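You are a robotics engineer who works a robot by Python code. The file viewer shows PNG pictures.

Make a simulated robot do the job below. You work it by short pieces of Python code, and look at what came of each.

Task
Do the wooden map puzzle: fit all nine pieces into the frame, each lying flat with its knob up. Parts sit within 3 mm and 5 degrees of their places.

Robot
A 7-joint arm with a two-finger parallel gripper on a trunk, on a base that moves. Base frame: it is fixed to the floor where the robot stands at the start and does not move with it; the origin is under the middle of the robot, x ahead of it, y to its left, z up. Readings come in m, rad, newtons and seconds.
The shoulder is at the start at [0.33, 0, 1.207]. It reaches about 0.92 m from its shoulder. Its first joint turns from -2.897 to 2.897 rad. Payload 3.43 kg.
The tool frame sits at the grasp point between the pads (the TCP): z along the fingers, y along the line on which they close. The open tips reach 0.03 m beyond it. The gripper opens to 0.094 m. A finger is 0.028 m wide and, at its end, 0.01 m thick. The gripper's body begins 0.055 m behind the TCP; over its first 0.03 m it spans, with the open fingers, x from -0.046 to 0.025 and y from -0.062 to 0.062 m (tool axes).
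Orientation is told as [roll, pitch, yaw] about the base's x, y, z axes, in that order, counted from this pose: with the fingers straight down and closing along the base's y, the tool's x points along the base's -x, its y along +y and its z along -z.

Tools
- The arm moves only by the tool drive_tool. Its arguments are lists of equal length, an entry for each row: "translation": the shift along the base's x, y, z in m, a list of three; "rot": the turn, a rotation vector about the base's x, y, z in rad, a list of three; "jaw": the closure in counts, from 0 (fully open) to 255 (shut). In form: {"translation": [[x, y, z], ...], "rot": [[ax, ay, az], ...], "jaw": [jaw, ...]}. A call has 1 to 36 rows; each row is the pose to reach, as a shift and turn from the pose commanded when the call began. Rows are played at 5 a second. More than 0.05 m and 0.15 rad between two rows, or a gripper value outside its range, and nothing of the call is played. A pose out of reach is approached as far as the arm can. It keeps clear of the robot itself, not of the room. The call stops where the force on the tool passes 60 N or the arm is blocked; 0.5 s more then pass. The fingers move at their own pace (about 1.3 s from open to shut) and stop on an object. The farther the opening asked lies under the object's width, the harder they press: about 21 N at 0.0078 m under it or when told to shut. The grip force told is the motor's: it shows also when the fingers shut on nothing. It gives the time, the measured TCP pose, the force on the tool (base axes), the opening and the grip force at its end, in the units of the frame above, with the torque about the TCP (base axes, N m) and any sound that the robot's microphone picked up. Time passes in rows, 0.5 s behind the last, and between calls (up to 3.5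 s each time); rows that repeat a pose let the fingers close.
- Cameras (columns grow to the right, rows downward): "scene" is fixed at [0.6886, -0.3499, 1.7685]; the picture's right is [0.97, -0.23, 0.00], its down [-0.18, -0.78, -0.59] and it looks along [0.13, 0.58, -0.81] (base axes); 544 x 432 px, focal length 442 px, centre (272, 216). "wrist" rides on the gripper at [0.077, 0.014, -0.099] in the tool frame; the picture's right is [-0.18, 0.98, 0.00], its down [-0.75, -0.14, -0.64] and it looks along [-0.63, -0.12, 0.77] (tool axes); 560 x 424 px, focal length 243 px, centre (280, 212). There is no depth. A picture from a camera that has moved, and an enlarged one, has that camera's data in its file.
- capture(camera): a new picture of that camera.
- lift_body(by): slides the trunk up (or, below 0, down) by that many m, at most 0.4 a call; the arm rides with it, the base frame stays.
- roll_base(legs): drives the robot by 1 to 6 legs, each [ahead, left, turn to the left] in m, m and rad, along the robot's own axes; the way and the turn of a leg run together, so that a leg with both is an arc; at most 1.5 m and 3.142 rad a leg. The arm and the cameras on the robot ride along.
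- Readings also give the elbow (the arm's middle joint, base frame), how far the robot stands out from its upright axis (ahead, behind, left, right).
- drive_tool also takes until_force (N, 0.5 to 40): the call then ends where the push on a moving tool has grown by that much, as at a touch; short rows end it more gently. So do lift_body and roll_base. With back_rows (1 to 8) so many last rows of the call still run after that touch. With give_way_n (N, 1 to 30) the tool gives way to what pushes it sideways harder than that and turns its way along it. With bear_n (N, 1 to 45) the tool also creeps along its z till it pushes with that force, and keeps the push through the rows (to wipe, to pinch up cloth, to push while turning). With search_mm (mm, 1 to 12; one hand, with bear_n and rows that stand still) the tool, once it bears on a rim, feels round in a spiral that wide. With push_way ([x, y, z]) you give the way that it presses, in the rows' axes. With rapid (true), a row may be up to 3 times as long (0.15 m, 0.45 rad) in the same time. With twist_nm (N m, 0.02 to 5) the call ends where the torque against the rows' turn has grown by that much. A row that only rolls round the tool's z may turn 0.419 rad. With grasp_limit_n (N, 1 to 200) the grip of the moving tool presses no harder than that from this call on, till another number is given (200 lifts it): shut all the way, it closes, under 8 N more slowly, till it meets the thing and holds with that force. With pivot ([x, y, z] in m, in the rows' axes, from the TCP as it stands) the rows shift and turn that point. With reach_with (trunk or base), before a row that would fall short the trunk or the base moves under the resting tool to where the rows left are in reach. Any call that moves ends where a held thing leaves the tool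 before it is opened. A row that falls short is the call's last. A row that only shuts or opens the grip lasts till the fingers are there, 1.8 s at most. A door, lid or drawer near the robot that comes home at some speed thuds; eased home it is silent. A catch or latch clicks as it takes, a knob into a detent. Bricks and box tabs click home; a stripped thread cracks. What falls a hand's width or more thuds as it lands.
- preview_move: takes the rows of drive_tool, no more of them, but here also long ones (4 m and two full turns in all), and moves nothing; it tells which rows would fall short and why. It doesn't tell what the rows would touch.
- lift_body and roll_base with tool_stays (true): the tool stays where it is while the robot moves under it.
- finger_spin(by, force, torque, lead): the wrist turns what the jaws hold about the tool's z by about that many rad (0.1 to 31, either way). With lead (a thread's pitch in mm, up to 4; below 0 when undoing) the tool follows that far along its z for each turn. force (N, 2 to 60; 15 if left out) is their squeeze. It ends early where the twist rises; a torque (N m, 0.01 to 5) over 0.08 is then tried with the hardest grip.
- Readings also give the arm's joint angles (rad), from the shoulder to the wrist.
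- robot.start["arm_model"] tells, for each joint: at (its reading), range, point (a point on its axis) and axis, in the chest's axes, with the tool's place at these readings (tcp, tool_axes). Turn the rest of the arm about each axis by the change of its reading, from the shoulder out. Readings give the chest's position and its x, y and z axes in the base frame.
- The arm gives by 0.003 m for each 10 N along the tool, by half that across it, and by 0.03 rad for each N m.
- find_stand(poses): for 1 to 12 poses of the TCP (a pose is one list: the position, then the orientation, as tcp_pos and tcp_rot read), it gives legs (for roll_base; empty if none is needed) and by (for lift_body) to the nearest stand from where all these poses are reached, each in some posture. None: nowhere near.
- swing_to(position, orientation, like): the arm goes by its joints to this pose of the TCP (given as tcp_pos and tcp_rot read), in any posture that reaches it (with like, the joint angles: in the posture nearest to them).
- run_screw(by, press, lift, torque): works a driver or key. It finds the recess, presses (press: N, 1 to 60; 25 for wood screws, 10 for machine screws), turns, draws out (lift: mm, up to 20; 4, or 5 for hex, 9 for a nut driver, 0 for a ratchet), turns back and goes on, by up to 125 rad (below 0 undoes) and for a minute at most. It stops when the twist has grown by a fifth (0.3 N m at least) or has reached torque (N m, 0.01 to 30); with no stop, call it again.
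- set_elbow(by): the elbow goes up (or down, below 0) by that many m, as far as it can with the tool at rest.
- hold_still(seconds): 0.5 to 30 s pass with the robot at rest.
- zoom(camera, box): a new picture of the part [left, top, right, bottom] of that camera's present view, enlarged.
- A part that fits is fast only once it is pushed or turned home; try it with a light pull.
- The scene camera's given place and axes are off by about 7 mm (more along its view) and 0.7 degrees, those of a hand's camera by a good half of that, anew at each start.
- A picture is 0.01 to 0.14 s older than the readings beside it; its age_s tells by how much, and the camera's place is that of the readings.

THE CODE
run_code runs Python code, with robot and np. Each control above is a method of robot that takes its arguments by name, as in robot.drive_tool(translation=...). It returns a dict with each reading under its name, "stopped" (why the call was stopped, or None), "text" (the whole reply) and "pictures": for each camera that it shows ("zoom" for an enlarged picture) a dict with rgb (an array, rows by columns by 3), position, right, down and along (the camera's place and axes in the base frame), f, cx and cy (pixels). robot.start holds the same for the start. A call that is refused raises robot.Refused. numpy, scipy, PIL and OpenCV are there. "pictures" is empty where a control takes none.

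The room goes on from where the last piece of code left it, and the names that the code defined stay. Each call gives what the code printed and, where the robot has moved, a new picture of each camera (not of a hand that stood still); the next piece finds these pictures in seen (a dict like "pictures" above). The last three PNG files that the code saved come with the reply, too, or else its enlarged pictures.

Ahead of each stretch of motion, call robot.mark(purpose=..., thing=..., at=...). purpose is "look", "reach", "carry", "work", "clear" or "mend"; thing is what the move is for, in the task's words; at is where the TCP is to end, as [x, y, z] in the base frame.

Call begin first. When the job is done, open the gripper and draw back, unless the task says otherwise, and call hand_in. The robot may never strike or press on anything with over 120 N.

Request:
begin()

```text
The code runs in /workdir/runs/start0.
time_s: 0.0
tcp_pos: [0.3517, 0.3546, 0.9958]
tcp_rot: [0.001, -0.004, 0.001]
contact_force: [-0.3, 0.7, 1.1]
moment: [0.02, 0.03, -0.01]
width: 0.0938
grip_force: 0.1
joint angles: [0.632, -1.161, -1.859, 2.115, -1.34, -2.011, 0.506]
elbow: [0.0744, 0.232, 1.0689]
trunk travel left (down, up): [-0.402, 0.208]
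robot x, y, heading: [-0.0011, -0.0006, 0.002]
stands out: [0.551, 0.45, 0.463, 0.29]
chest position: [0.3297, -0.0013, 1.2068]
chest axes: [[1.0, 0.0, 0.0], [0.0, 1.0, -0.0001], [0.0, 0.0001, 1.0]]
at 0 s; pictures: scene, wrist
```

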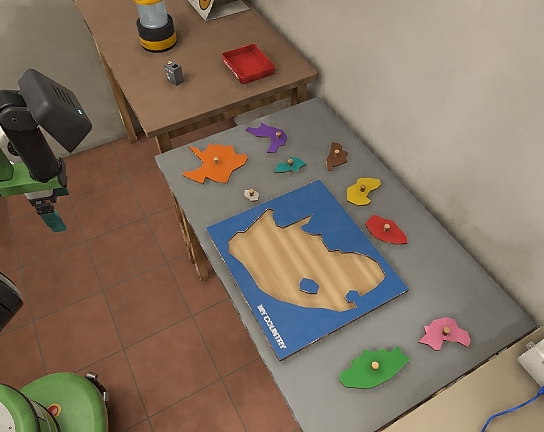

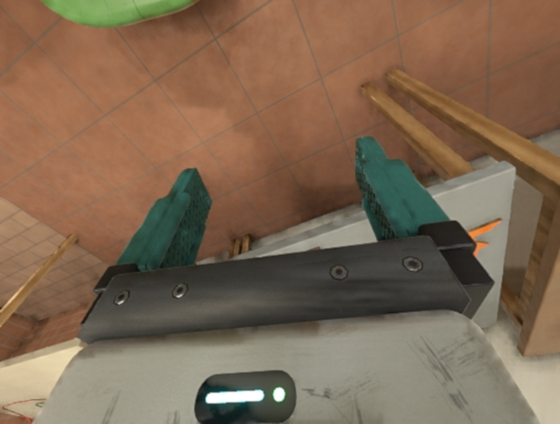

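```python
import numpy as np, cv2, json
from PIL import Image
print(robot.start.keys())
print(robot.start['arm_model'])
for k,p in robot.start['pictures'].items():
    print(k,{a:(b if a!='rgb' else b.shape) for a,b in p.items()})
r=robot.zoom(camera='scene',box=[195,170,420,365])
p=r['pictures']['zoom']
print({a:(b if a!='rgb' else b.shape) for a,b in p.items()})
print(r['text'])
r=robot.zoom(camera='scene',box=[170,110,420,260])
r=robot.zoom(camera='scene',box=[325,300,485,405])
```

```text
dict_keys(['stopped', 'text', 'time_s', 'tcp_pos', 'tcp_rot', 'contact_force', 'moment', 'width', 'grip_force', 'joint angles', 'elbow', 'trunk travel left (down, up)', 'robot x, y, heading', 'stands out', 'chest position', 'chest axes', 'pictures', 'arm_model'])
{'at': [0.63163, -1.15995, -1.85825, 2.11604, -1.34076, -2.00992, 0.50632], 'range': [[-2.86234, 2.86234], [-1.15192, 2.16421], [-2.56563, 2.56563], [0.03491, 2.56563], [-2.86234, 2.86234], [-2.00713, 2.00713], [-3.00197, 3.00197]], 'point': [[-0.0001, -0.0002, 0.1002], [0.0, -0.0002, 0.0002], [-0.0824, 0.0601, -0.0442], [-0.2567, 0.2322, -0.1382], [-0.1881, 0.3121, -0.1007], [0.0199, 0.3536, -0.0046], [0.0202, 0.3537, -0.0746]], 'axis': [[0.0, 0.0001, -1.0], [-0.5904, -0.8071, -0.0001], [-0.7399, 0.5413, -0.3993], [0.4765, 0.0028, -0.8792], [0.7897, 0.4382, 0.4294], [0.4849, -0.8746, 0.0008], [0.0044, 0.0016, -1.0]], 'slides': [False, False, False, False, False, False, False], 'tcp': [0.0208, 0.3539, -0.2096], 'tool_axes': [[-1.0, 0.0001, -0.0044], [0.0001, 1.0, 0.0016], [0.0044, 0.0016, -1.0]]}
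scene {'position': array([ 0.6886, -0.3499,  1.7685]), 'right': array([ 0.9742, -0.2257,  0.    ]), 'down': array([-0.1817, -0.7844, -0.593 ]), 'along': array([ 0.1338,  0.5777, -0.8052]), 'f': 442.1, 'cx': 272.0, 'cy': 216.0, 'age_s': 0.023, 'rgb': (432, 544, 3)}
wrist {'position': array([0.272 , 0.3683, 1.0955]), 'right': array([0.1826, 0.9832, 0.003 ]), 'down': array([ 0.7517, -0.1416,  0.6442]), 'along': array([ 0.6338, -0.1154, -0.7648]), 'f': 243.1, 'cx': 280.0, 'cy': 212.0, 'age_s': 0.043, 'rgb': (424, 560, 3)}
{'position': array([ 0.6886, -0.3499,  1.7685]), 'right': array([ 0.9742, -0.2257,  0.    ]), 'down': array([-0.1817, -0.7844, -0.593 ]), 'along': array([ 0.1338,  0.5777, -0.8052]), 'f': 979.5, 'cx': 193.4, 'cy': 101.9, 'age_s': 0.023, 'rgb': (432, 544, 3)}
2.22 times; it has an f, cx and cy of its own
at 0 s; pictures: 002_zoom.png, 003_zoom.png, 004_zoom.png
```

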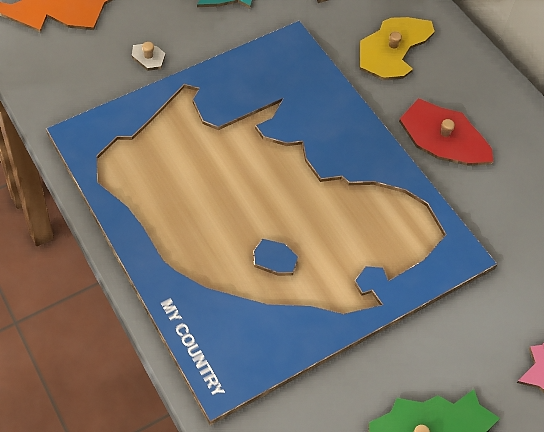

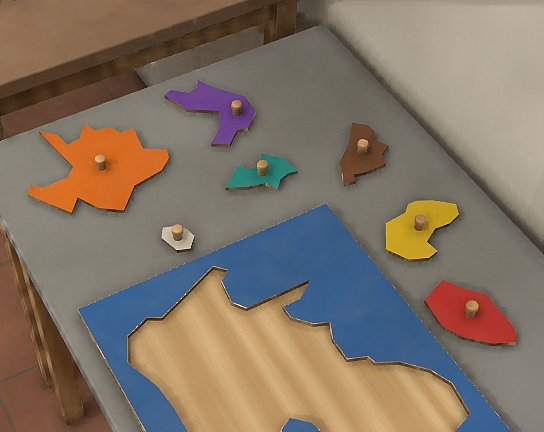

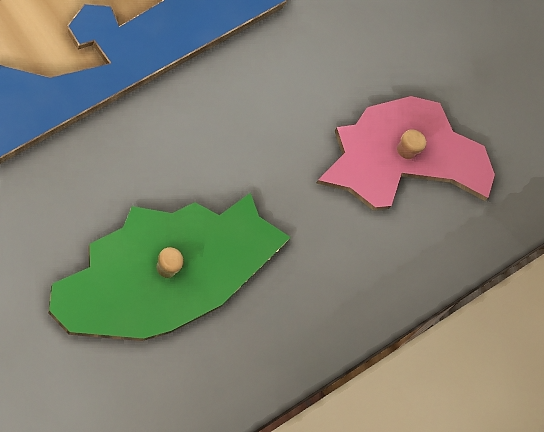

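```python
import os, pickle
S0=robot.start['pictures']['scene']
def mosaic(x0,y0,x1,y1,reps=1):
    K=6
    W=(x1-x0)*K; H=(y1-y0)*K
    acc=np.zeros((H,W,3),np.float32); wt=np.zeros((H,W),np.float32)
    F=S0['f']*K; CX=(S0['cx']-x0)*K; CY=(S0['cy']-y0)*K
    nx=int(np.ceil((x1-x0-90)/80))+1; ny=int(np.ceil((y1-y0-72)/62))+1
    for bx in np.linspace(x0,max(x0,x1-90),nx):
        for by in np.linspace(y0,max(y0,y1-72),ny):
          for _ in range(reps):
            bx=int(round(bx));by=int(round(by))
            p=robot.zoom(camera='scene',box=[bx,by,bx+90,by+72])['pictures']['zoom']
            s=F/p['f']
            M=np.array([[s,0,CX-s*p['cx']+0.5*(s-1)],[0,s,CY-s*p['cy']+0.5*(s-1)]])
            h,w=p['rgb'].shape[:2]
            m=np.minimum(np.minimum(np.arange(h)+1,h-np.arange(h))[:,None],np.minimum(np.arange(w)+1,w-np.arange(w))[None,:]).astype(np.float32)
            m=np.clip(m-2,0,30)+1e-4
            a=cv2.warpAffine(p['rgb'].astype(np.float32),M,(W,H),flags=cv2.INTER_LINEAR,borderMode=cv2.BORDER_REPLICATE)
            m=cv2.warpAffine(m,M,(W,H))
            acc+=a*m[...,None]; wt+=m
    out=dict(S0); out.update(rgb=np.clip(acc/np.maximum(wt,1e-9)[...,None],0,255).astype(np.uint8),f=F,cx=CX,cy=CY)
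    return out,p
MOS,p=mosaic(145,90,545,410)
print({a:(b if a!='rgb' else b.shape) for a,b in p.items()})
pickle.dump(MOS,open('mos0.pkl','wb'))
Image.fromarray(MOS['rgb']).save('mos0.png')
print(os.listdir('.')[:10])
```

```text
Traceback (most recent call last):
  File "code2", line 25, in <module>
    MOS,p=mosaic(145,90,545,410)
          ~~~~~~^^^^^^^^^^^^^^^^
  File "code2", line 14, in mosaic
    p=robot.zoom(camera='scene',box=[bx,by,bx+90,by+72])['pictures']['zoom']
      ~~~~~~~~~~^^^^^^^^^^^^^^^^^^^^^^^^^^^^^^^^^^^^^^^^
Refused: 545 is not a number from 0 to 544
at 0 s; pictures: 022_zoom.png, 023_zoom.png, 024_zoom.png
```

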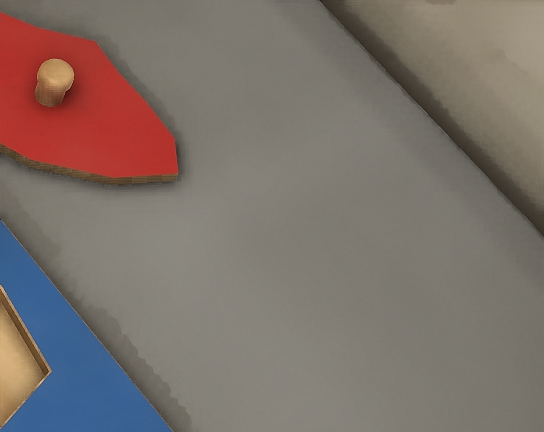

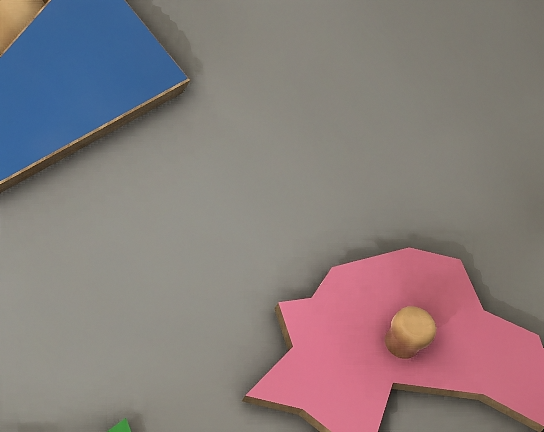

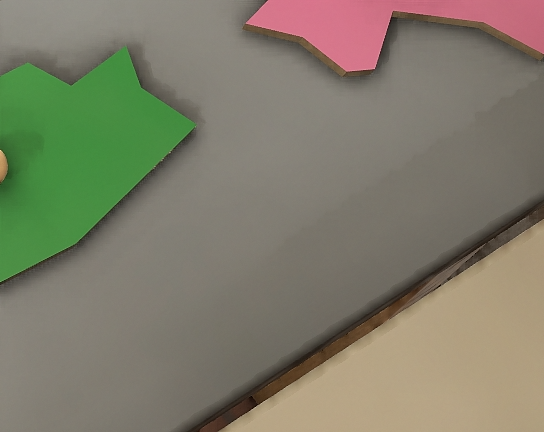

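```python
MOS,p=mosaic(145,90,544,410)
print({a:(b if a!='rgb' else b.shape) for a,b in p.items()})
pickle.dump(MOS,open('mos0.pkl','wb'))
Image.fromarray(MOS['rgb']).save('mos0.png')
print(os.getcwd())
```

```text
{'position': array([ 0.6886, -0.3499,  1.7685]), 'right': array([ 0.9742, -0.2257,  0.    ]), 'down': array([-0.1817, -0.7844, -0.593 ]), 'along': array([ 0.1338,  0.5777, -0.8052]), 'f': 2652.8, 'cx': -1088.0, 'cy': -732.0, 'age_s': 0.023, 'rgb': (432, 544, 3)}
/workdir/runs/start0
at 0 s; pictures: none, as the robot has not moved
```

View /workdir/runs/start0/mos0.png

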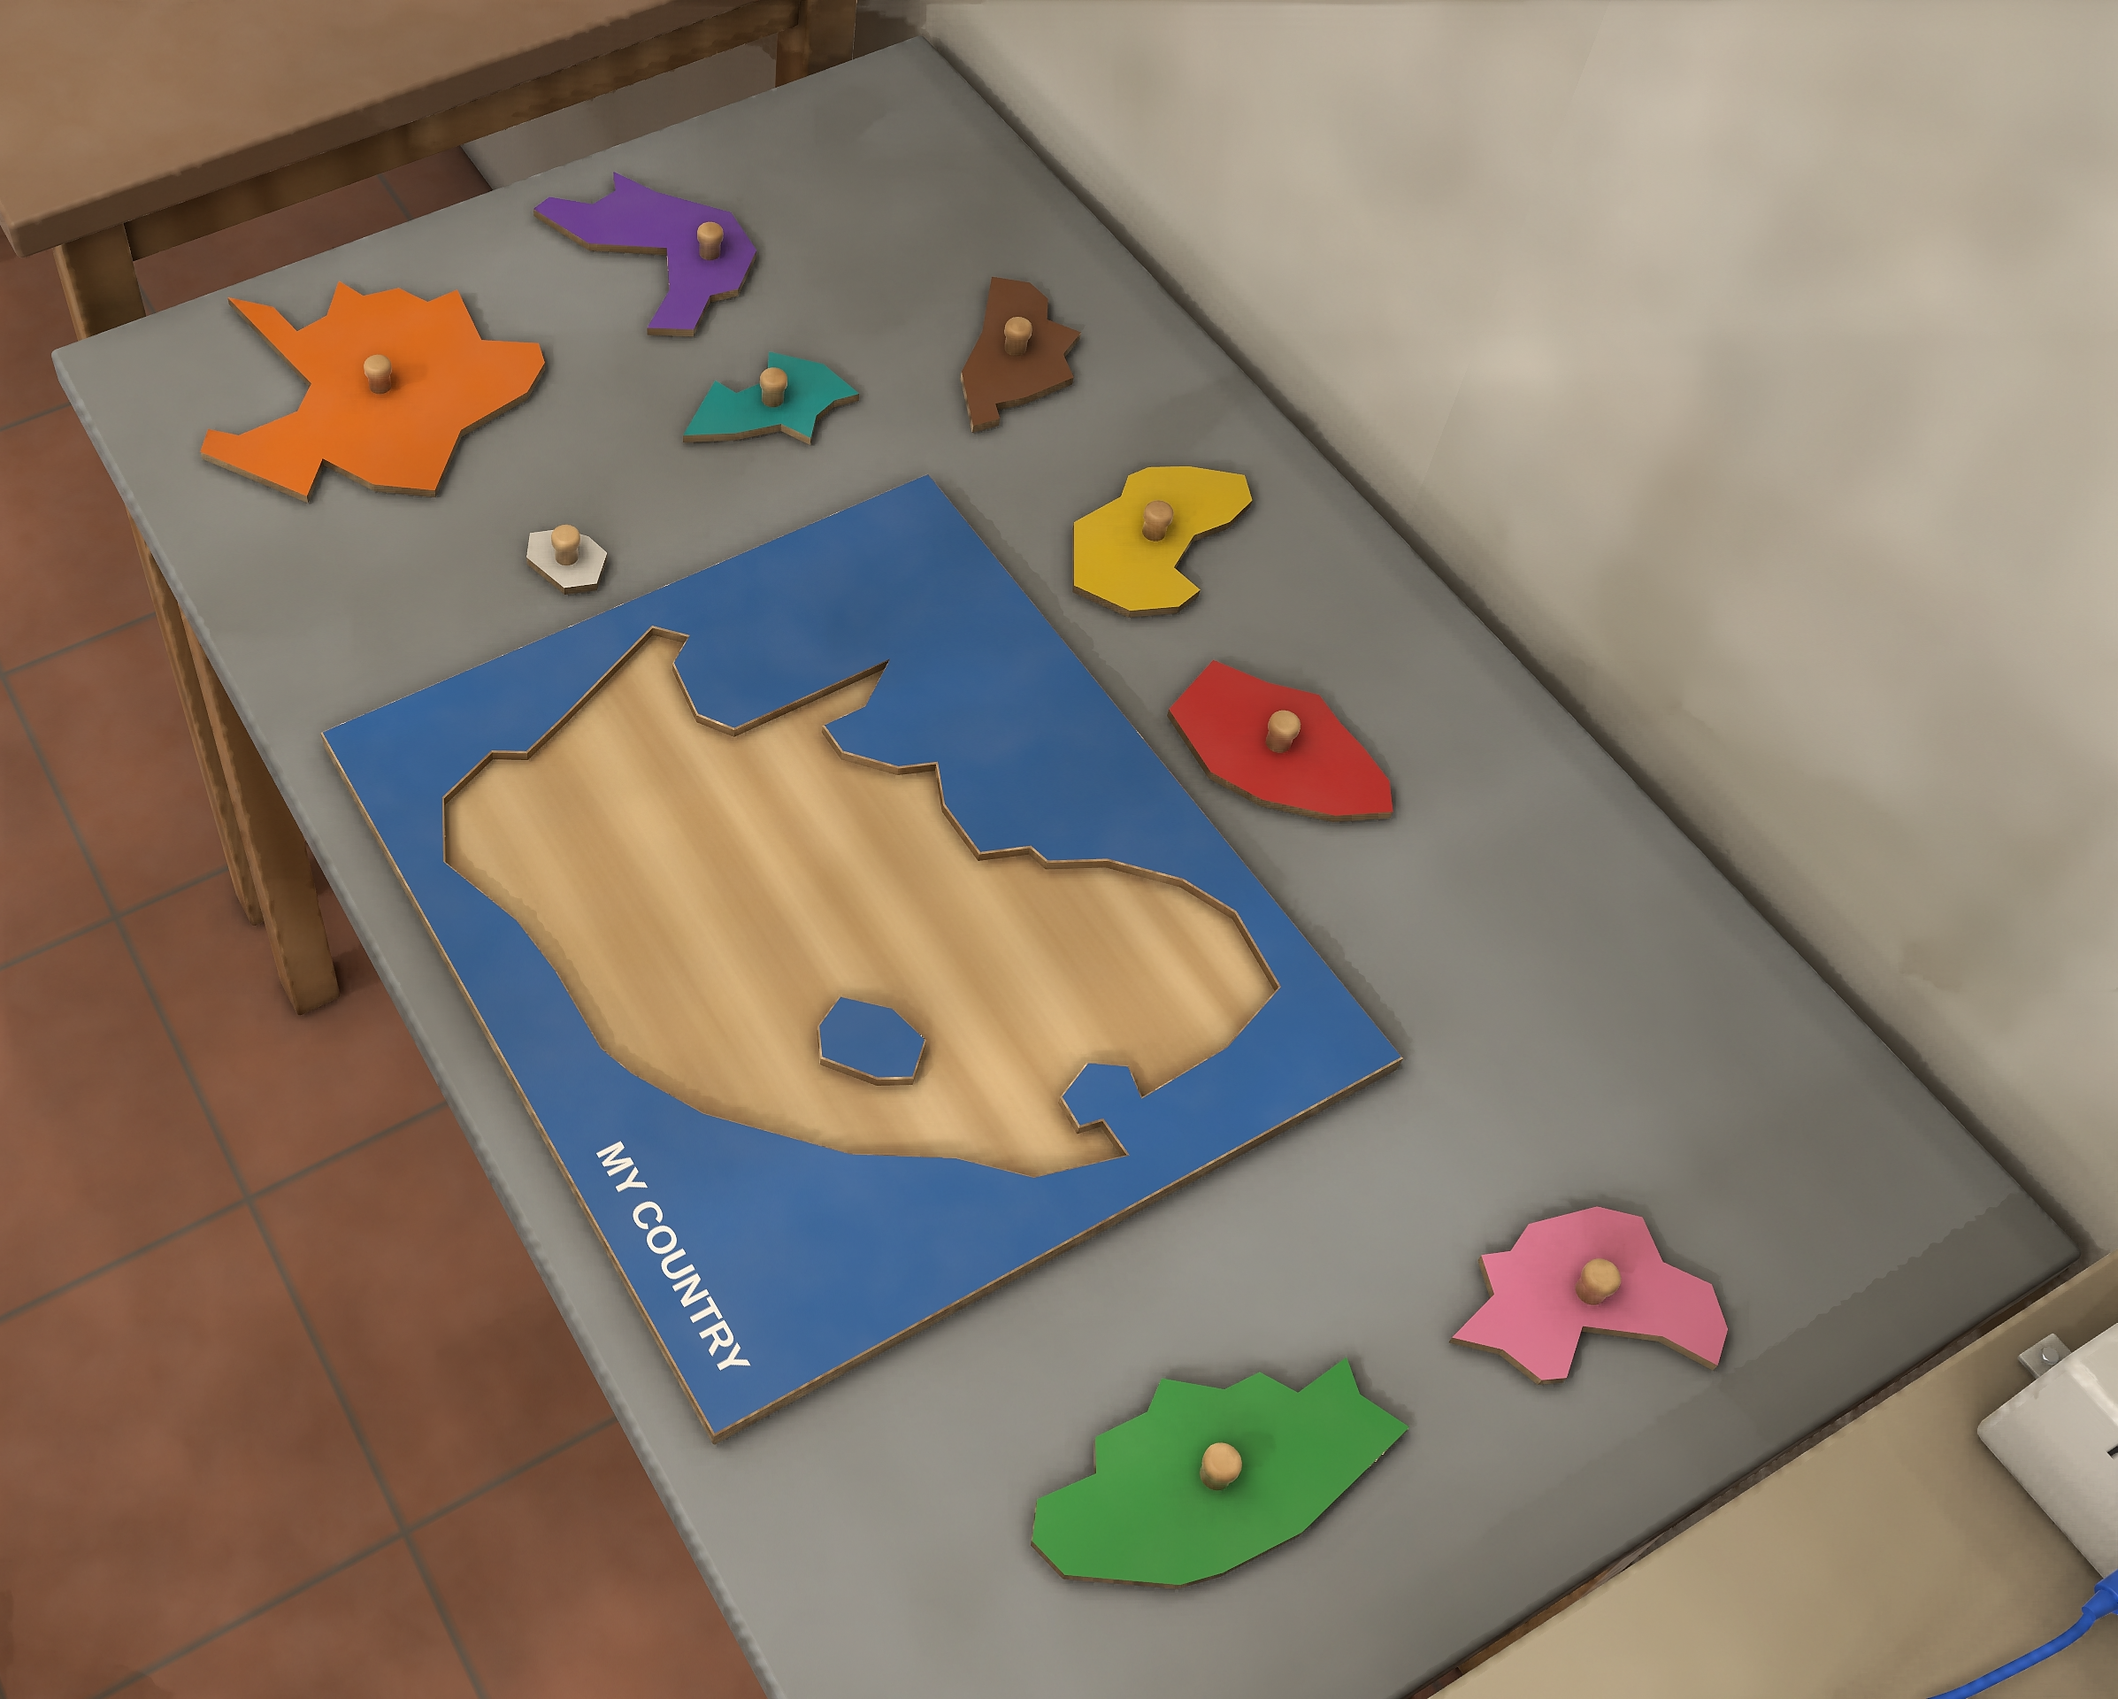

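```python
W0a=robot.zoom(camera='wrist',box=[420,150,560,270])['pictures']['zoom']
W0b=robot.zoom(camera='wrist',box=[240,190,380,290])['pictures']['zoom']
Sg=robot.zoom(camera='scene',box=[0,150,120,246])['pictures']['zoom']
for p in (W0a,W0b,Sg): print({a:(b if a!='rgb' else b.shape) for a,b in p.items()})
```

```text
{'position': array([0.272 , 0.3683, 1.0955]), 'right': array([0.1826, 0.9832, 0.003 ]), 'down': array([ 0.7517, -0.1416,  0.6442]), 'along': array([ 0.6338, -0.1154, -0.7648]), 'f': 859.1, 'cx': -429.3, 'cy': 219.1, 'age_s': 0.043, 'rgb': (424, 560, 3)}
{'position': array([0.272 , 0.3683, 1.0955]), 'right': array([0.1826, 0.9832, 0.003 ]), 'down': array([ 0.7517, -0.1416,  0.6442]), 'along': array([ 0.6338, -0.1154, -0.7648]), 'f': 972.6, 'cx': 160.0, 'cy': 100.0, 'age_s': 0.043, 'rgb': (424, 560, 3)}
{'position': array([ 0.6886, -0.3499,  1.7685]), 'right': array([ 0.9742, -0.2257,  0.    ]), 'down': array([-0.1817, -0.7844, -0.593 ]), 'along': array([ 0.1338,  0.5777, -0.8052]), 'f': 1989.6, 'cx': 1224.0, 'cy': 297.0, 'age_s': 0.023, 'rgb': (432, 544, 3)}
at 0 s; pictures: 050_zoom.png, 051_zoom.png, 052_zoom.png
```

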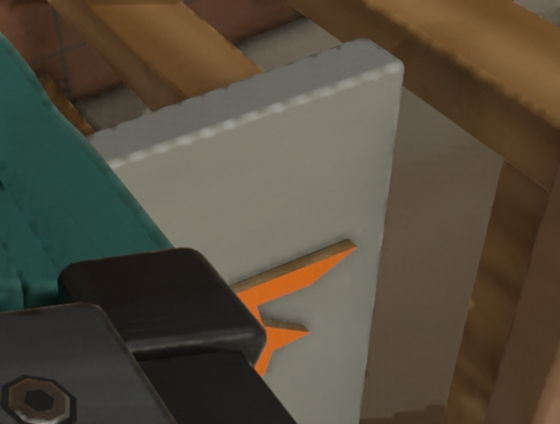

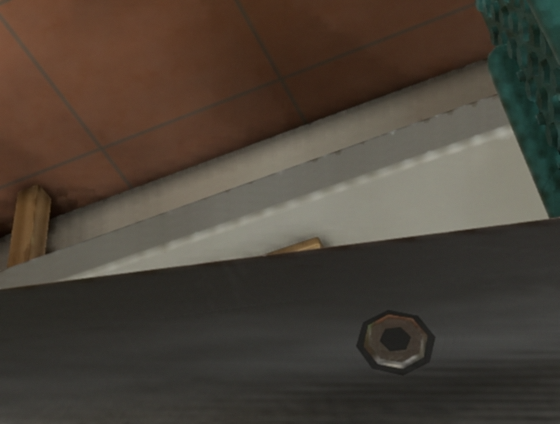

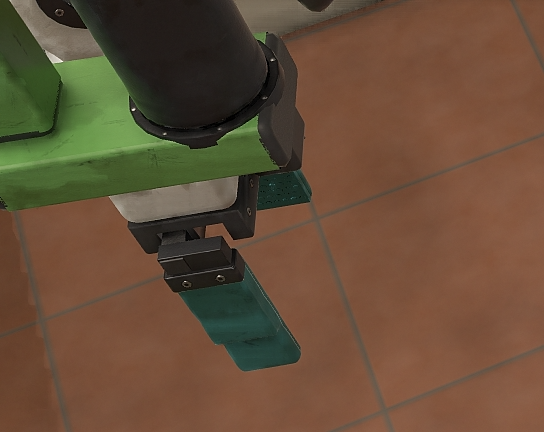

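```python
np.set_printoptions(precision=4,suppress=True,linewidth=160)
def ray(p,uv):
    uv=np.asarray(uv,float)
    d=p['along']+((uv[...,0]-p['cx'])/p['f'])[...,None]*p['right']+((uv[...,1]-p['cy'])/p['f'])[...,None]*p['down']
    return d/np.linalg.norm(d,axis=-1,keepdims=True)
def proj(p,X):
    d=np.asarray(X,float)-p['position']; z=d@p['along']
    return np.stack([p['cx']+p['f']*(d@p['right'])/z,p['cy']+p['f']*(d@p['down'])/z],-1)
def onz(p,uv,z):
    d=ray(p,uv); t=(z-p['position'][2])/d[...,2]
    return p['position']+d*t[...,None]
def tri(obs):
    A=np.zeros((3,3));b=np.zeros(3)
    for p,uv in obs:
        d=ray(p,uv);M=np.eye(3)-np.outer(d,d);A+=M;b+=M@p['position']
    X=np.linalg.solve(A,b)
    return X,[np.linalg.norm(np.cross(X-p['position'],ray(p,uv))) for p,uv in obs]
k=2394/2156
print(tri([(MOS,np.array([233,303])*k),(W0a,[357,246])]))
print(tri([(MOS,np.array([345,287])*k),(W0a,[310,331])]))
print(tri([(MOS,np.array([53,358])*k),(W0a,[404,66])]))
print(tri([(MOS,np.array([327,746])*k),(W0b,[322,250])]))
def ortho(p,z,x0,x1,y0,y1,res=0.0005,interp=cv2.INTER_CUBIC):
    # up = +x, left = +y
    xs=x1-(np.arange(int(round((x1-x0)/res)))+.5)*res; ys=y1-(np.arange(int(round((y1-y0)/res)))+.5)*res
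    X,Y=np.meshgrid(xs,ys,indexing='ij')
    uv=proj(p,np.stack([X,Y,np.full_like(X,z)],-1))-0.5
    return cv2.remap(p['rgb'],uv[...,0].astype(np.float32),uv[...,1].astype(np.float32),interp)
C=np.array([[327,746],[946,483],[1428,1077],[727,1462]])*k
for z in (0.72,0.75,0.78):
    P=onz(MOS,C,z);print(P,np.linalg.norm(P-np.roll(P,1,0),axis=1),np.linalg.norm(P[0]-P[2]),np.linalg.norm(P[1]-P[3]))
```

```text
(array([0.6564, 0.7283, 0.7457]), [np.float64(0.005344509280769449), np.float64(0.0053445092807691335)])
(array([0.7243, 0.7267, 0.7462]), [np.float64(0.005762257502982064), np.float64(0.0057622575029821375)])
(array([0.5462, 0.7149, 0.7369]), [np.float64(0.004769941895080829), np.float64(0.0047699418950807315)])
(array([0.6678, 0.3801, 0.7562]), [np.float64(0.002271443412718539), np.float64(0.0022714434127182864)])
[[ 0.6661  0.4036  0.72  ]
 [ 1.0419  0.5073  0.72  ]
 [ 1.1599  0.0882  0.72  ]
 [ 0.7841 -0.0169  0.72  ]] [0.4367 0.3899 0.4354 0.3902] 0.5859563718429404 0.5841038894362421
[[ 0.6667  0.382   0.75  ]
 [ 1.0318  0.4827  0.75  ]
 [ 1.1464  0.0757  0.75  ]
 [ 0.7814 -0.0264  0.75  ]] [0.4242 0.3787 0.4229 0.3791] 0.5691908104168192 0.5673913317985815
[[ 0.6673  0.3604  0.78  ]
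 [ 1.0217  0.4582  0.78  ]
 [ 1.133   0.0631  0.78  ]
 [ 0.7786 -0.0359  0.78  ]] [0.4117 0.3676 0.4104 0.3679] 0.5524252489906976 0.5506787741609208
at 0 s; pictures: none, as the robot has not moved
```

```python
O=ortho(MOS,0.746,0.55,1.35,-0.35,0.85,res=0.0006)
Image.fromarray(O).save('ortho.png')
```

```text
at 0 s; pictures: ortho.png
```

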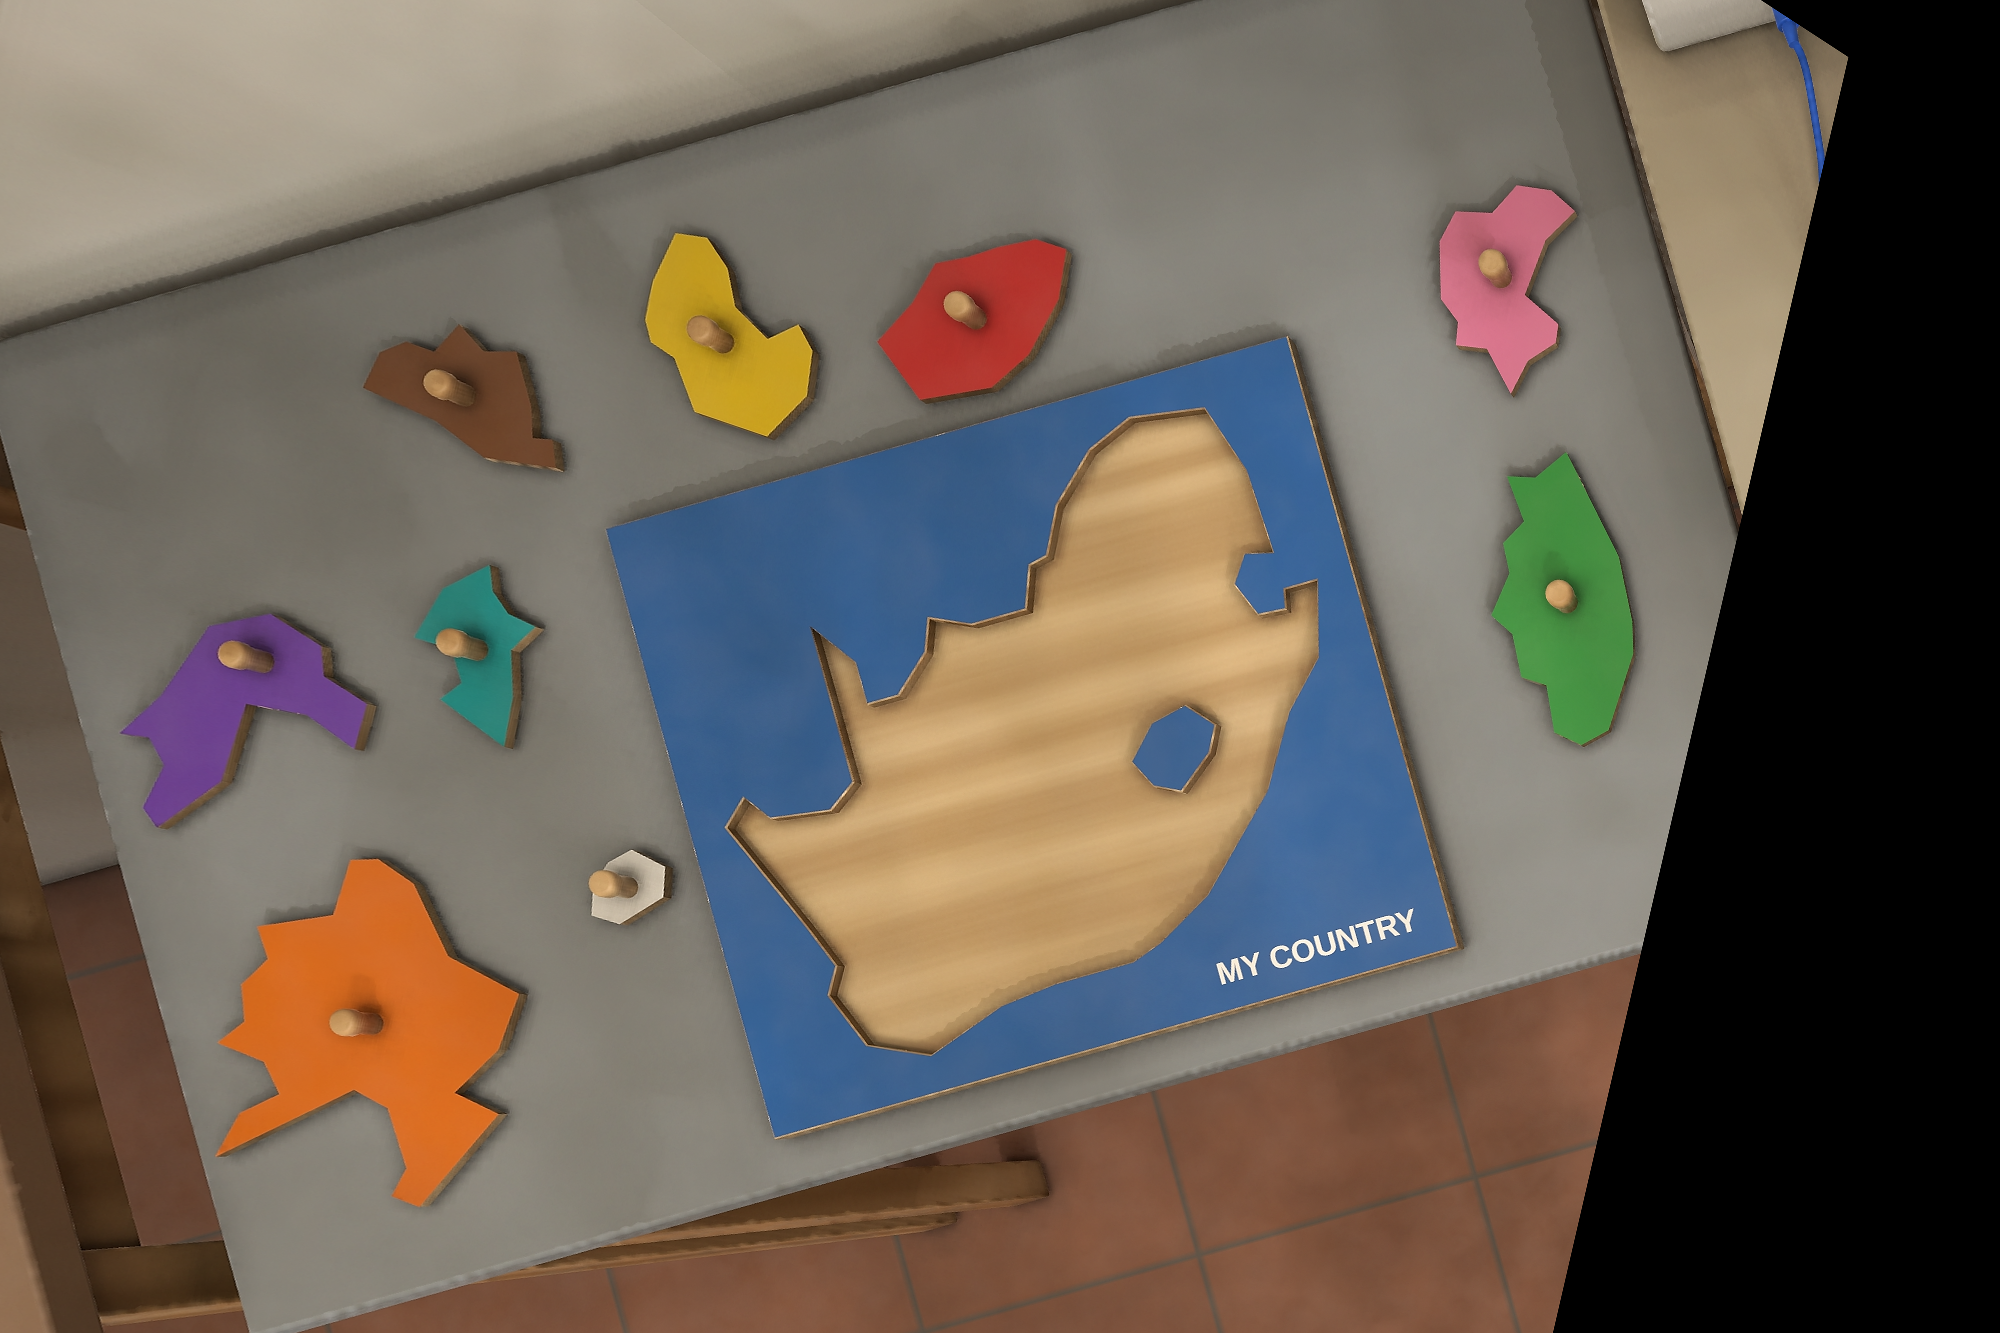

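View /workdir/runs/start0/ortho.png

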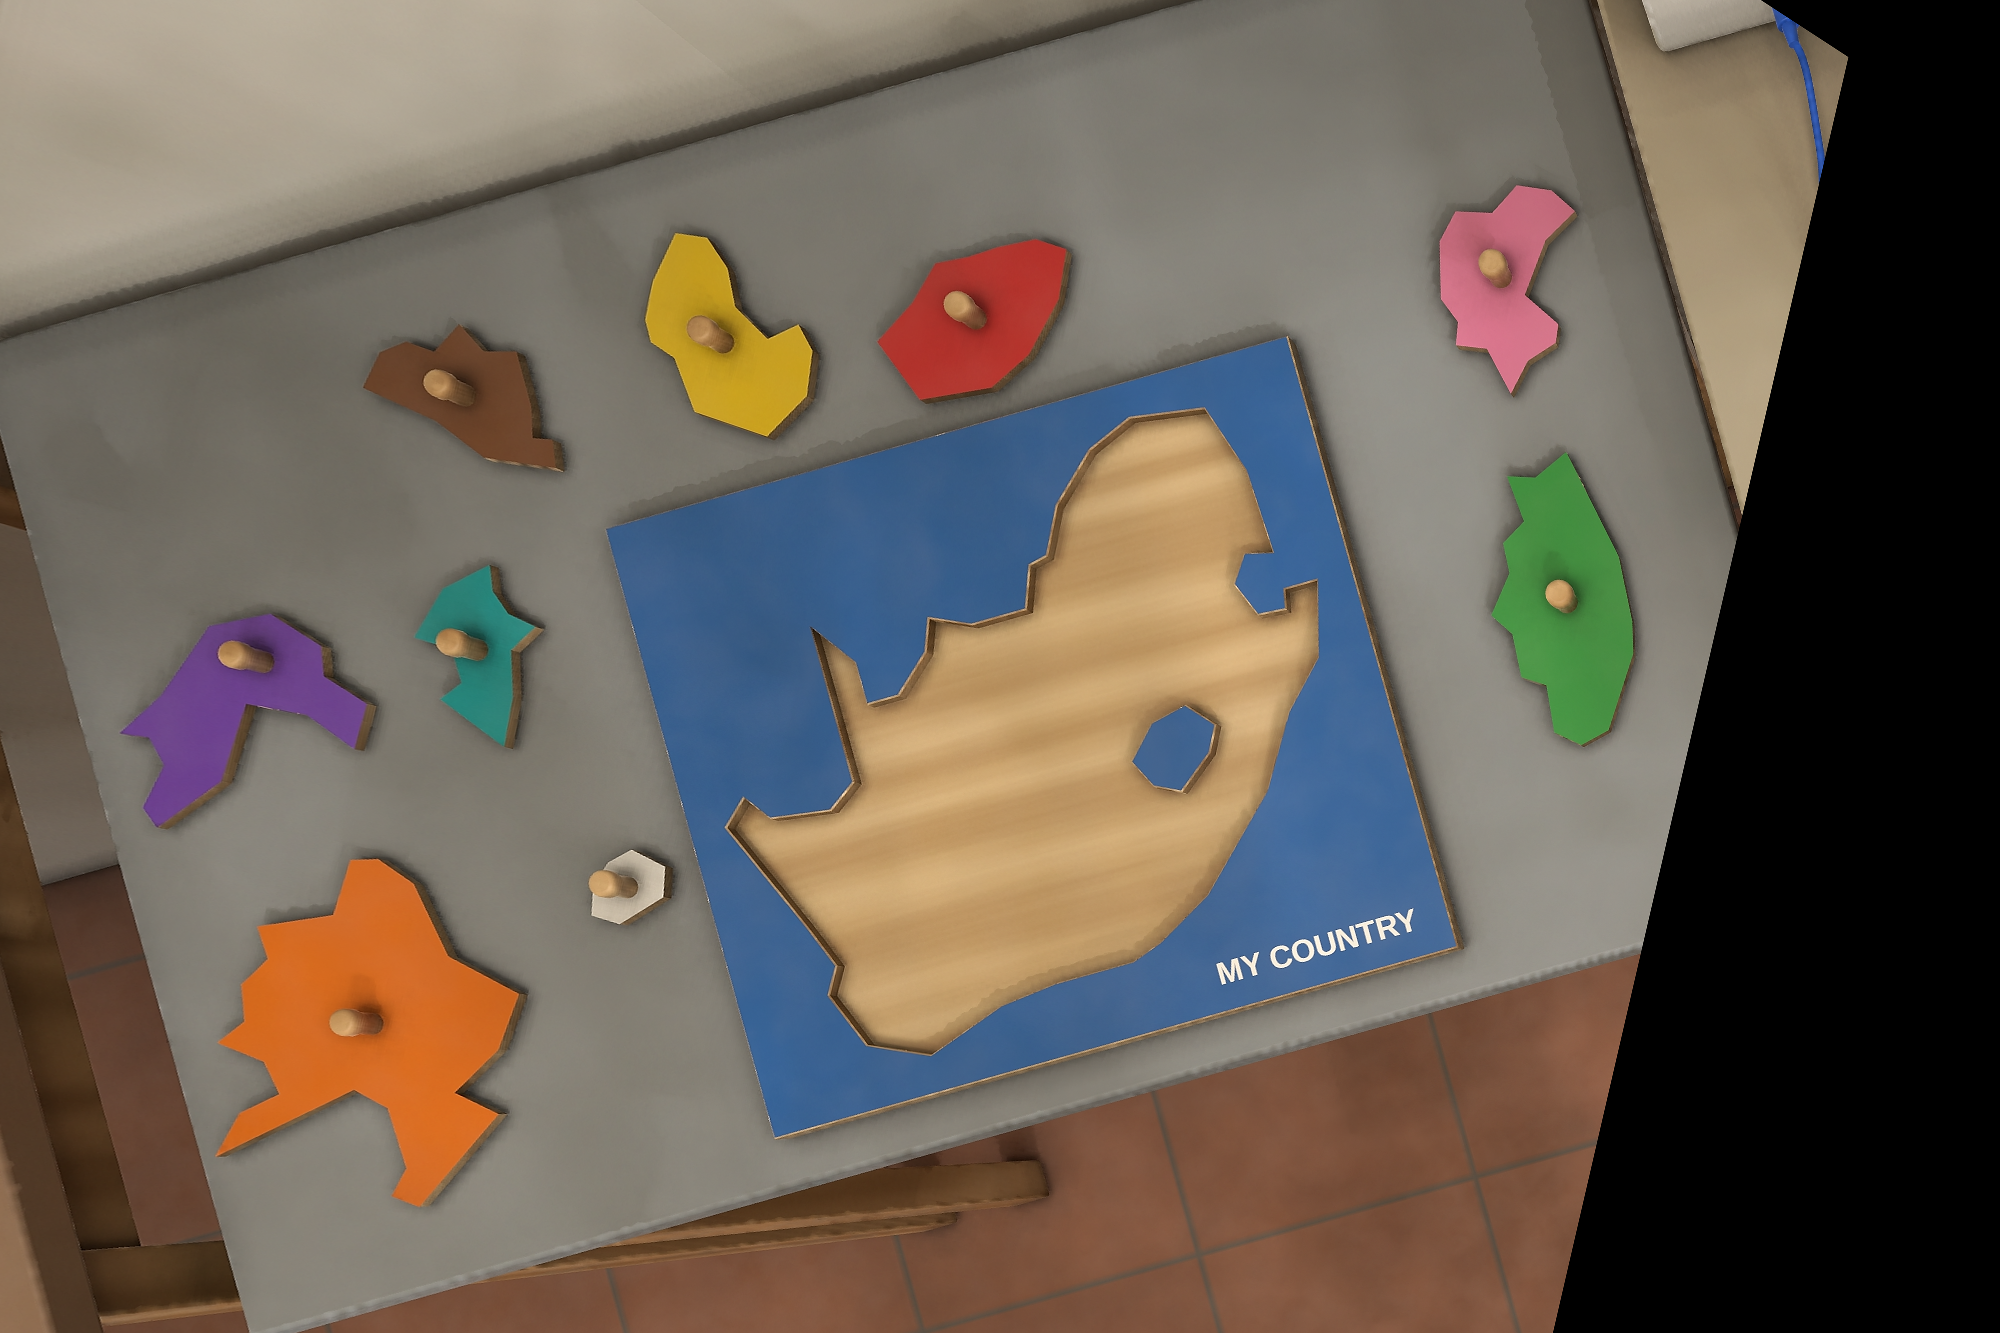

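```python
from scipy.ndimage import map_coordinates, gaussian_filter1d
from scipy.optimize import least_squares
from scipy.spatial.transform import Rotation as Rot
V0={
'orange':[(350,859),(378,858),(413,883),(448,955),(519,993),(499,1052),(455,1093),(500,1113),(418,1206),(391,1196),(406,1168),(388,1108),(354,1090),(216,1156),(240,1112),(279,1094),(263,1062),(218,1042),(244,1021),(241,985),(268,961),(258,926),(333,914)],
'purple':[(120,733),(160,704),(209,626),(268,613),(323,648),(322,675),(368,706),(354,749),(309,715),(247,704),(223,782),(157,826),(143,808),(163,765),(148,738)],
'teal':[(490,565),(494,594),(506,615),(537,628),(512,651),(513,690),(505,746),(442,700),(461,682),(452,650),(415,637),(440,592)],
'brown':[(363,387),(378,353),(409,342),(435,349),(458,324),(483,351),(516,351),(529,395),(533,438),(551,438),(557,469),(483,457),(437,422)],
'yellow':[(675,233),(707,237),(727,267),(735,305),(768,338),(798,324),(812,350),(808,397),(767,436),(695,411),(674,358),(651,342),(645,318),(653,279)],
'red':[(878,341),(915,299),(934,264),(1034,239),(1066,249),(1060,288),(1024,357),(992,387),(921,400)],
'pink':[(1517,185),(1551,190),(1574,211),(1545,240),(1525,295),(1557,323),(1555,343),(1527,361),(1511,393),(1488,349),(1456,345),(1458,322),(1441,299),(1440,240),(1455,211),(1492,212)],
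'green':[(1566,453),(1618,555),(1631,620),(1632,655),(1608,731),(1582,744),(1556,732),(1546,685),(1521,677),(1512,634),(1492,615),(1509,573),(1503,544),(1523,520),(1508,476),(1536,477)],
'white':[(631,849),(665,866),(664,897),(619,923),(591,915),(594,885),(606,866)],
'hole':[(743,797),(771,817),(831,809),(853,781),(811,626),(857,661),(869,704),(898,695),(926,650),(929,617),(975,624),(1026,608),(1029,564),(1046,555),(1055,505),(1088,450),(1129,417),(1206,407),(1247,470),(1274,552),(1245,553),(1235,584),(1258,613),(1284,608),(1284,588),(1318,579),(1319,657),(1290,711),(1268,792),(1210,895),(1165,940),(1135,962),(1060,983),(1003,1005),(932,1055),(866,1045),(828,995),(835,966),(725,827)],
'les':[(1184,705),(1215,724),(1211,752),(1182,791),(1154,785),(1132,761),(1152,723)],
'frame':[(606,529),(1287,336),(1457,946),(775,1137)]}
def o2w(v): v=np.array(v,float); return np.c_[1.35-(v[:,1]+.5)*.0006,0.85-(v[:,0]+.5)*.0006,np.full(len(v),0.746)]
UV0={n:proj(MOS,o2w(v)) for n,v in V0.items()}
def samp(img,uv):
    return np.stack([map_coordinates(img[...,c],[uv[...,1]-.5,uv[...,0]-.5],order=1,mode='nearest') for c in range(3)],-1)
def area(P): return 0.5*np.sum(P[:,0]*np.roll(P[:,1],-1)-P[:,1]*np.roll(P[:,0],-1))
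def edge_pts(img,a,b,nout,R=5,step=1.5,margin=3):
    # first departure from the inner (paint) colour going outward
    L=np.linalg.norm(b-a); n=max(3,int((L-2*margin)/step)); t=np.linspace(margin/L,1-margin/L,n)
    s=np.arange(-R-2,R+.01,.25)
    base=a+(b-a)*t[:,None]
    c=samp(img,base[:,None,:]+s[None,:,None]*nout)
    ci=c[:,:8].mean(1,keepdims=True)
    u=ci/np.linalg.norm(ci,axis=-1,keepdims=True)
    d=c-ci; par=(d*u).sum(-1); per=np.linalg.norm(d-par[...,None]*u,axis=-1)
    D=np.sqrt(per**2+(0.35*par)**2)
    out=[];cm=np.median(ci[:,0],0)
    for i in range(n):
        if np.linalg.norm(ci[i,0]/ci[i,0].sum()-cm/cm.sum())>0.05: continue
        g=gaussian_filter1d(D[i],2,order=1)
        j=[q for q in range(8,len(s)-1) if g[q]>=g[q-1] and g[q]>g[q+1] and g[q]>0.55*g[8:].max()]
        if not j: continue
        j=j[0]; off=0.5*(g[j-1]-g[j+1])/(g[j-1]-2*g[j]+g[j+1])
        out.append(base[i]+(s[j]+off*.25)*nout)
    return np.array(out)
def fitline(P,a,b):
    d=(b-a)/np.linalg.norm(b-a);n=np.array([d[1],-d[0]]);m=(a+b)/2
    if len(P)<3: return m,d,9
    t=(P-m)@d;s=(P-m)@n
    r=least_squares(lambda x:np.r_[x[0]+x[1]*t-s,x[1]*2],[np.median(s),0],loss='cauchy',f_scale=0.4)
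    dd=d+r.x[1]*n
    return m+r.x[0]*n,dd/np.linalg.norm(dd),np.median(np.abs(r.fun))
def refine(img,P,inside=True,R=4,it=2):
    img=img.astype(np.float32);P=P.copy()
    for _ in range(it):
        sg=np.sign(area(P))*(1 if inside else -1); Ls=[];E=[]
        for i in range(len(P)):
            a,b=P[i],P[(i+1)%len(P)];d=(b-a)/np.linalg.norm(b-a)
            e=edge_pts(img,a,b,sg*np.array([d[1],-d[0]]),R=R);E.append(e);Ls.append(fitline(e,a,b))
        for i in range(len(P)):
            A=np.eye(2)*0.002;bb=A@P[i]
            for m,d,_ in (Ls[i-1],Ls[i]):
                n=np.array([d[1],-d[0]]);A=A+np.outer(n,n);bb=bb+n*(n@m)
            P[i]=np.linalg.solve(A,bb)
    return P,E,[l[2] for l in Ls]
UV={};ED={}
for n in UV0:
    UV[n],ED[n],e=refine(MOS['rgb'],UV0[n],inside=n!='hole')
    print(n,np.round(e,2),np.round(np.linalg.norm(UV[n]-UV0[n],axis=1).max(),1))
def show(n,K=3):
    P=UV[n];x0,y0=(P.min(0)-15).astype(int);x1,y1=(P.max(0)+15).astype(int)
    im=cv2.resize(MOS['rgb'][y0:y1,x0:x1],None,fx=K,fy=K,interpolation=cv2.INTER_CUBIC)
    Q=((P-[x0,y0])*K-.5)
    cv2.polylines(im,[np.round(Q*16).astype(np.int32)],True,(0,255,255),1,cv2.LINE_AA,4)
    for i,q in enumerate(Q): cv2.putText(im,str(i),(int(q[0])+3,int(q[1])-3),0,0.45,(255,255,255),1,cv2.LINE_AA)
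    return im
def sheet(ims,W=1900):
    rows=[];cur=[];w=0
    for im in ims:
        if w+im.shape[1]>W and cur: rows.append(cur);cur=[];w=0
        cur.append(im);w+=im.shape[1]
    rows.append(cur)
    WW=max(sum(i.shape[1] for i in r) for r in rows)
    out=np.zeros((sum(max(i.shape[0] for i in r) for r in rows),WW,3),np.uint8);y=0
    for r in rows:
        x=0
        for i in r: out[y:y+i.shape[0],x:x+i.shape[1]]=i;x+=i.shape[1]
        y+=max(i.shape[0] for i in r)
    return out
Image.fromarray(sheet([show(n) for n in ('teal','white','brown','purple','red')])).save('a.png')
```

```text
orange [0.13 0.07 0.08 0.12 0.18 0.1  0.1  0.19 0.05 0.09 0.19 0.12 0.08 0.18 0.09 0.25 0.25 0.05 0.13 0.12 0.09 0.13 0.17] 3.6
purple [0.08 0.13 0.09 0.07 0.03 0.08 0.05 0.05 0.24 0.08 0.06 0.09 0.14 0.04 0.07] 8.3
teal [0.21 0.07 0.13 0.07 0.15 0.1  0.09 0.08 0.07 0.1  0.05 0.08] 5.9
brown [0.14 0.04 0.29 0.11 0.53 0.34 0.17 0.2  0.1  0.13 0.21 0.06 0.14] 11.1
yellow [0.04 0.04 0.1  0.07 0.04 0.07 0.16 0.1  0.01 0.11 0.1  0.09 0.12 0.14] 4.0
red [0.09 0.09 0.53 0.2  0.2  0.18 0.27 0.15 0.07] 15.0
pink [0.08 0.12 0.08 0.13 0.09 0.09 0.04 0.1  0.07 0.07 0.1  0.06 0.07 0.06 0.08 0.09] 2.6
green [0.1  0.1  0.13 0.21 0.08 0.22 0.19 0.2  0.29 0.17 0.22 0.25 0.12 0.14 0.11 0.11] 3.7
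white [0.12 0.08 0.04 0.08 0.1  0.96 0.03] 4.9
hole [0.09 0.07 0.08 0.07 0.09 0.07 0.06 0.11 0.12 0.1  0.08 0.1  0.01 0.11 0.11 0.07 0.06 0.03 0.06 0.13 0.1  0.03 0.07 0.09 0.05 0.08 0.09 0.18 0.1  0.07 0.05
 0.06 0.05 0.07 0.07 0.05 0.09 0.17 0.09] 7.4
les [0.08 0.02 0.08 0.11 0.07 0.1  0.06] 4.0
frame [0.07 0.08 0.06 0.14] 1.9
at 0 s; pictures: a.png
```

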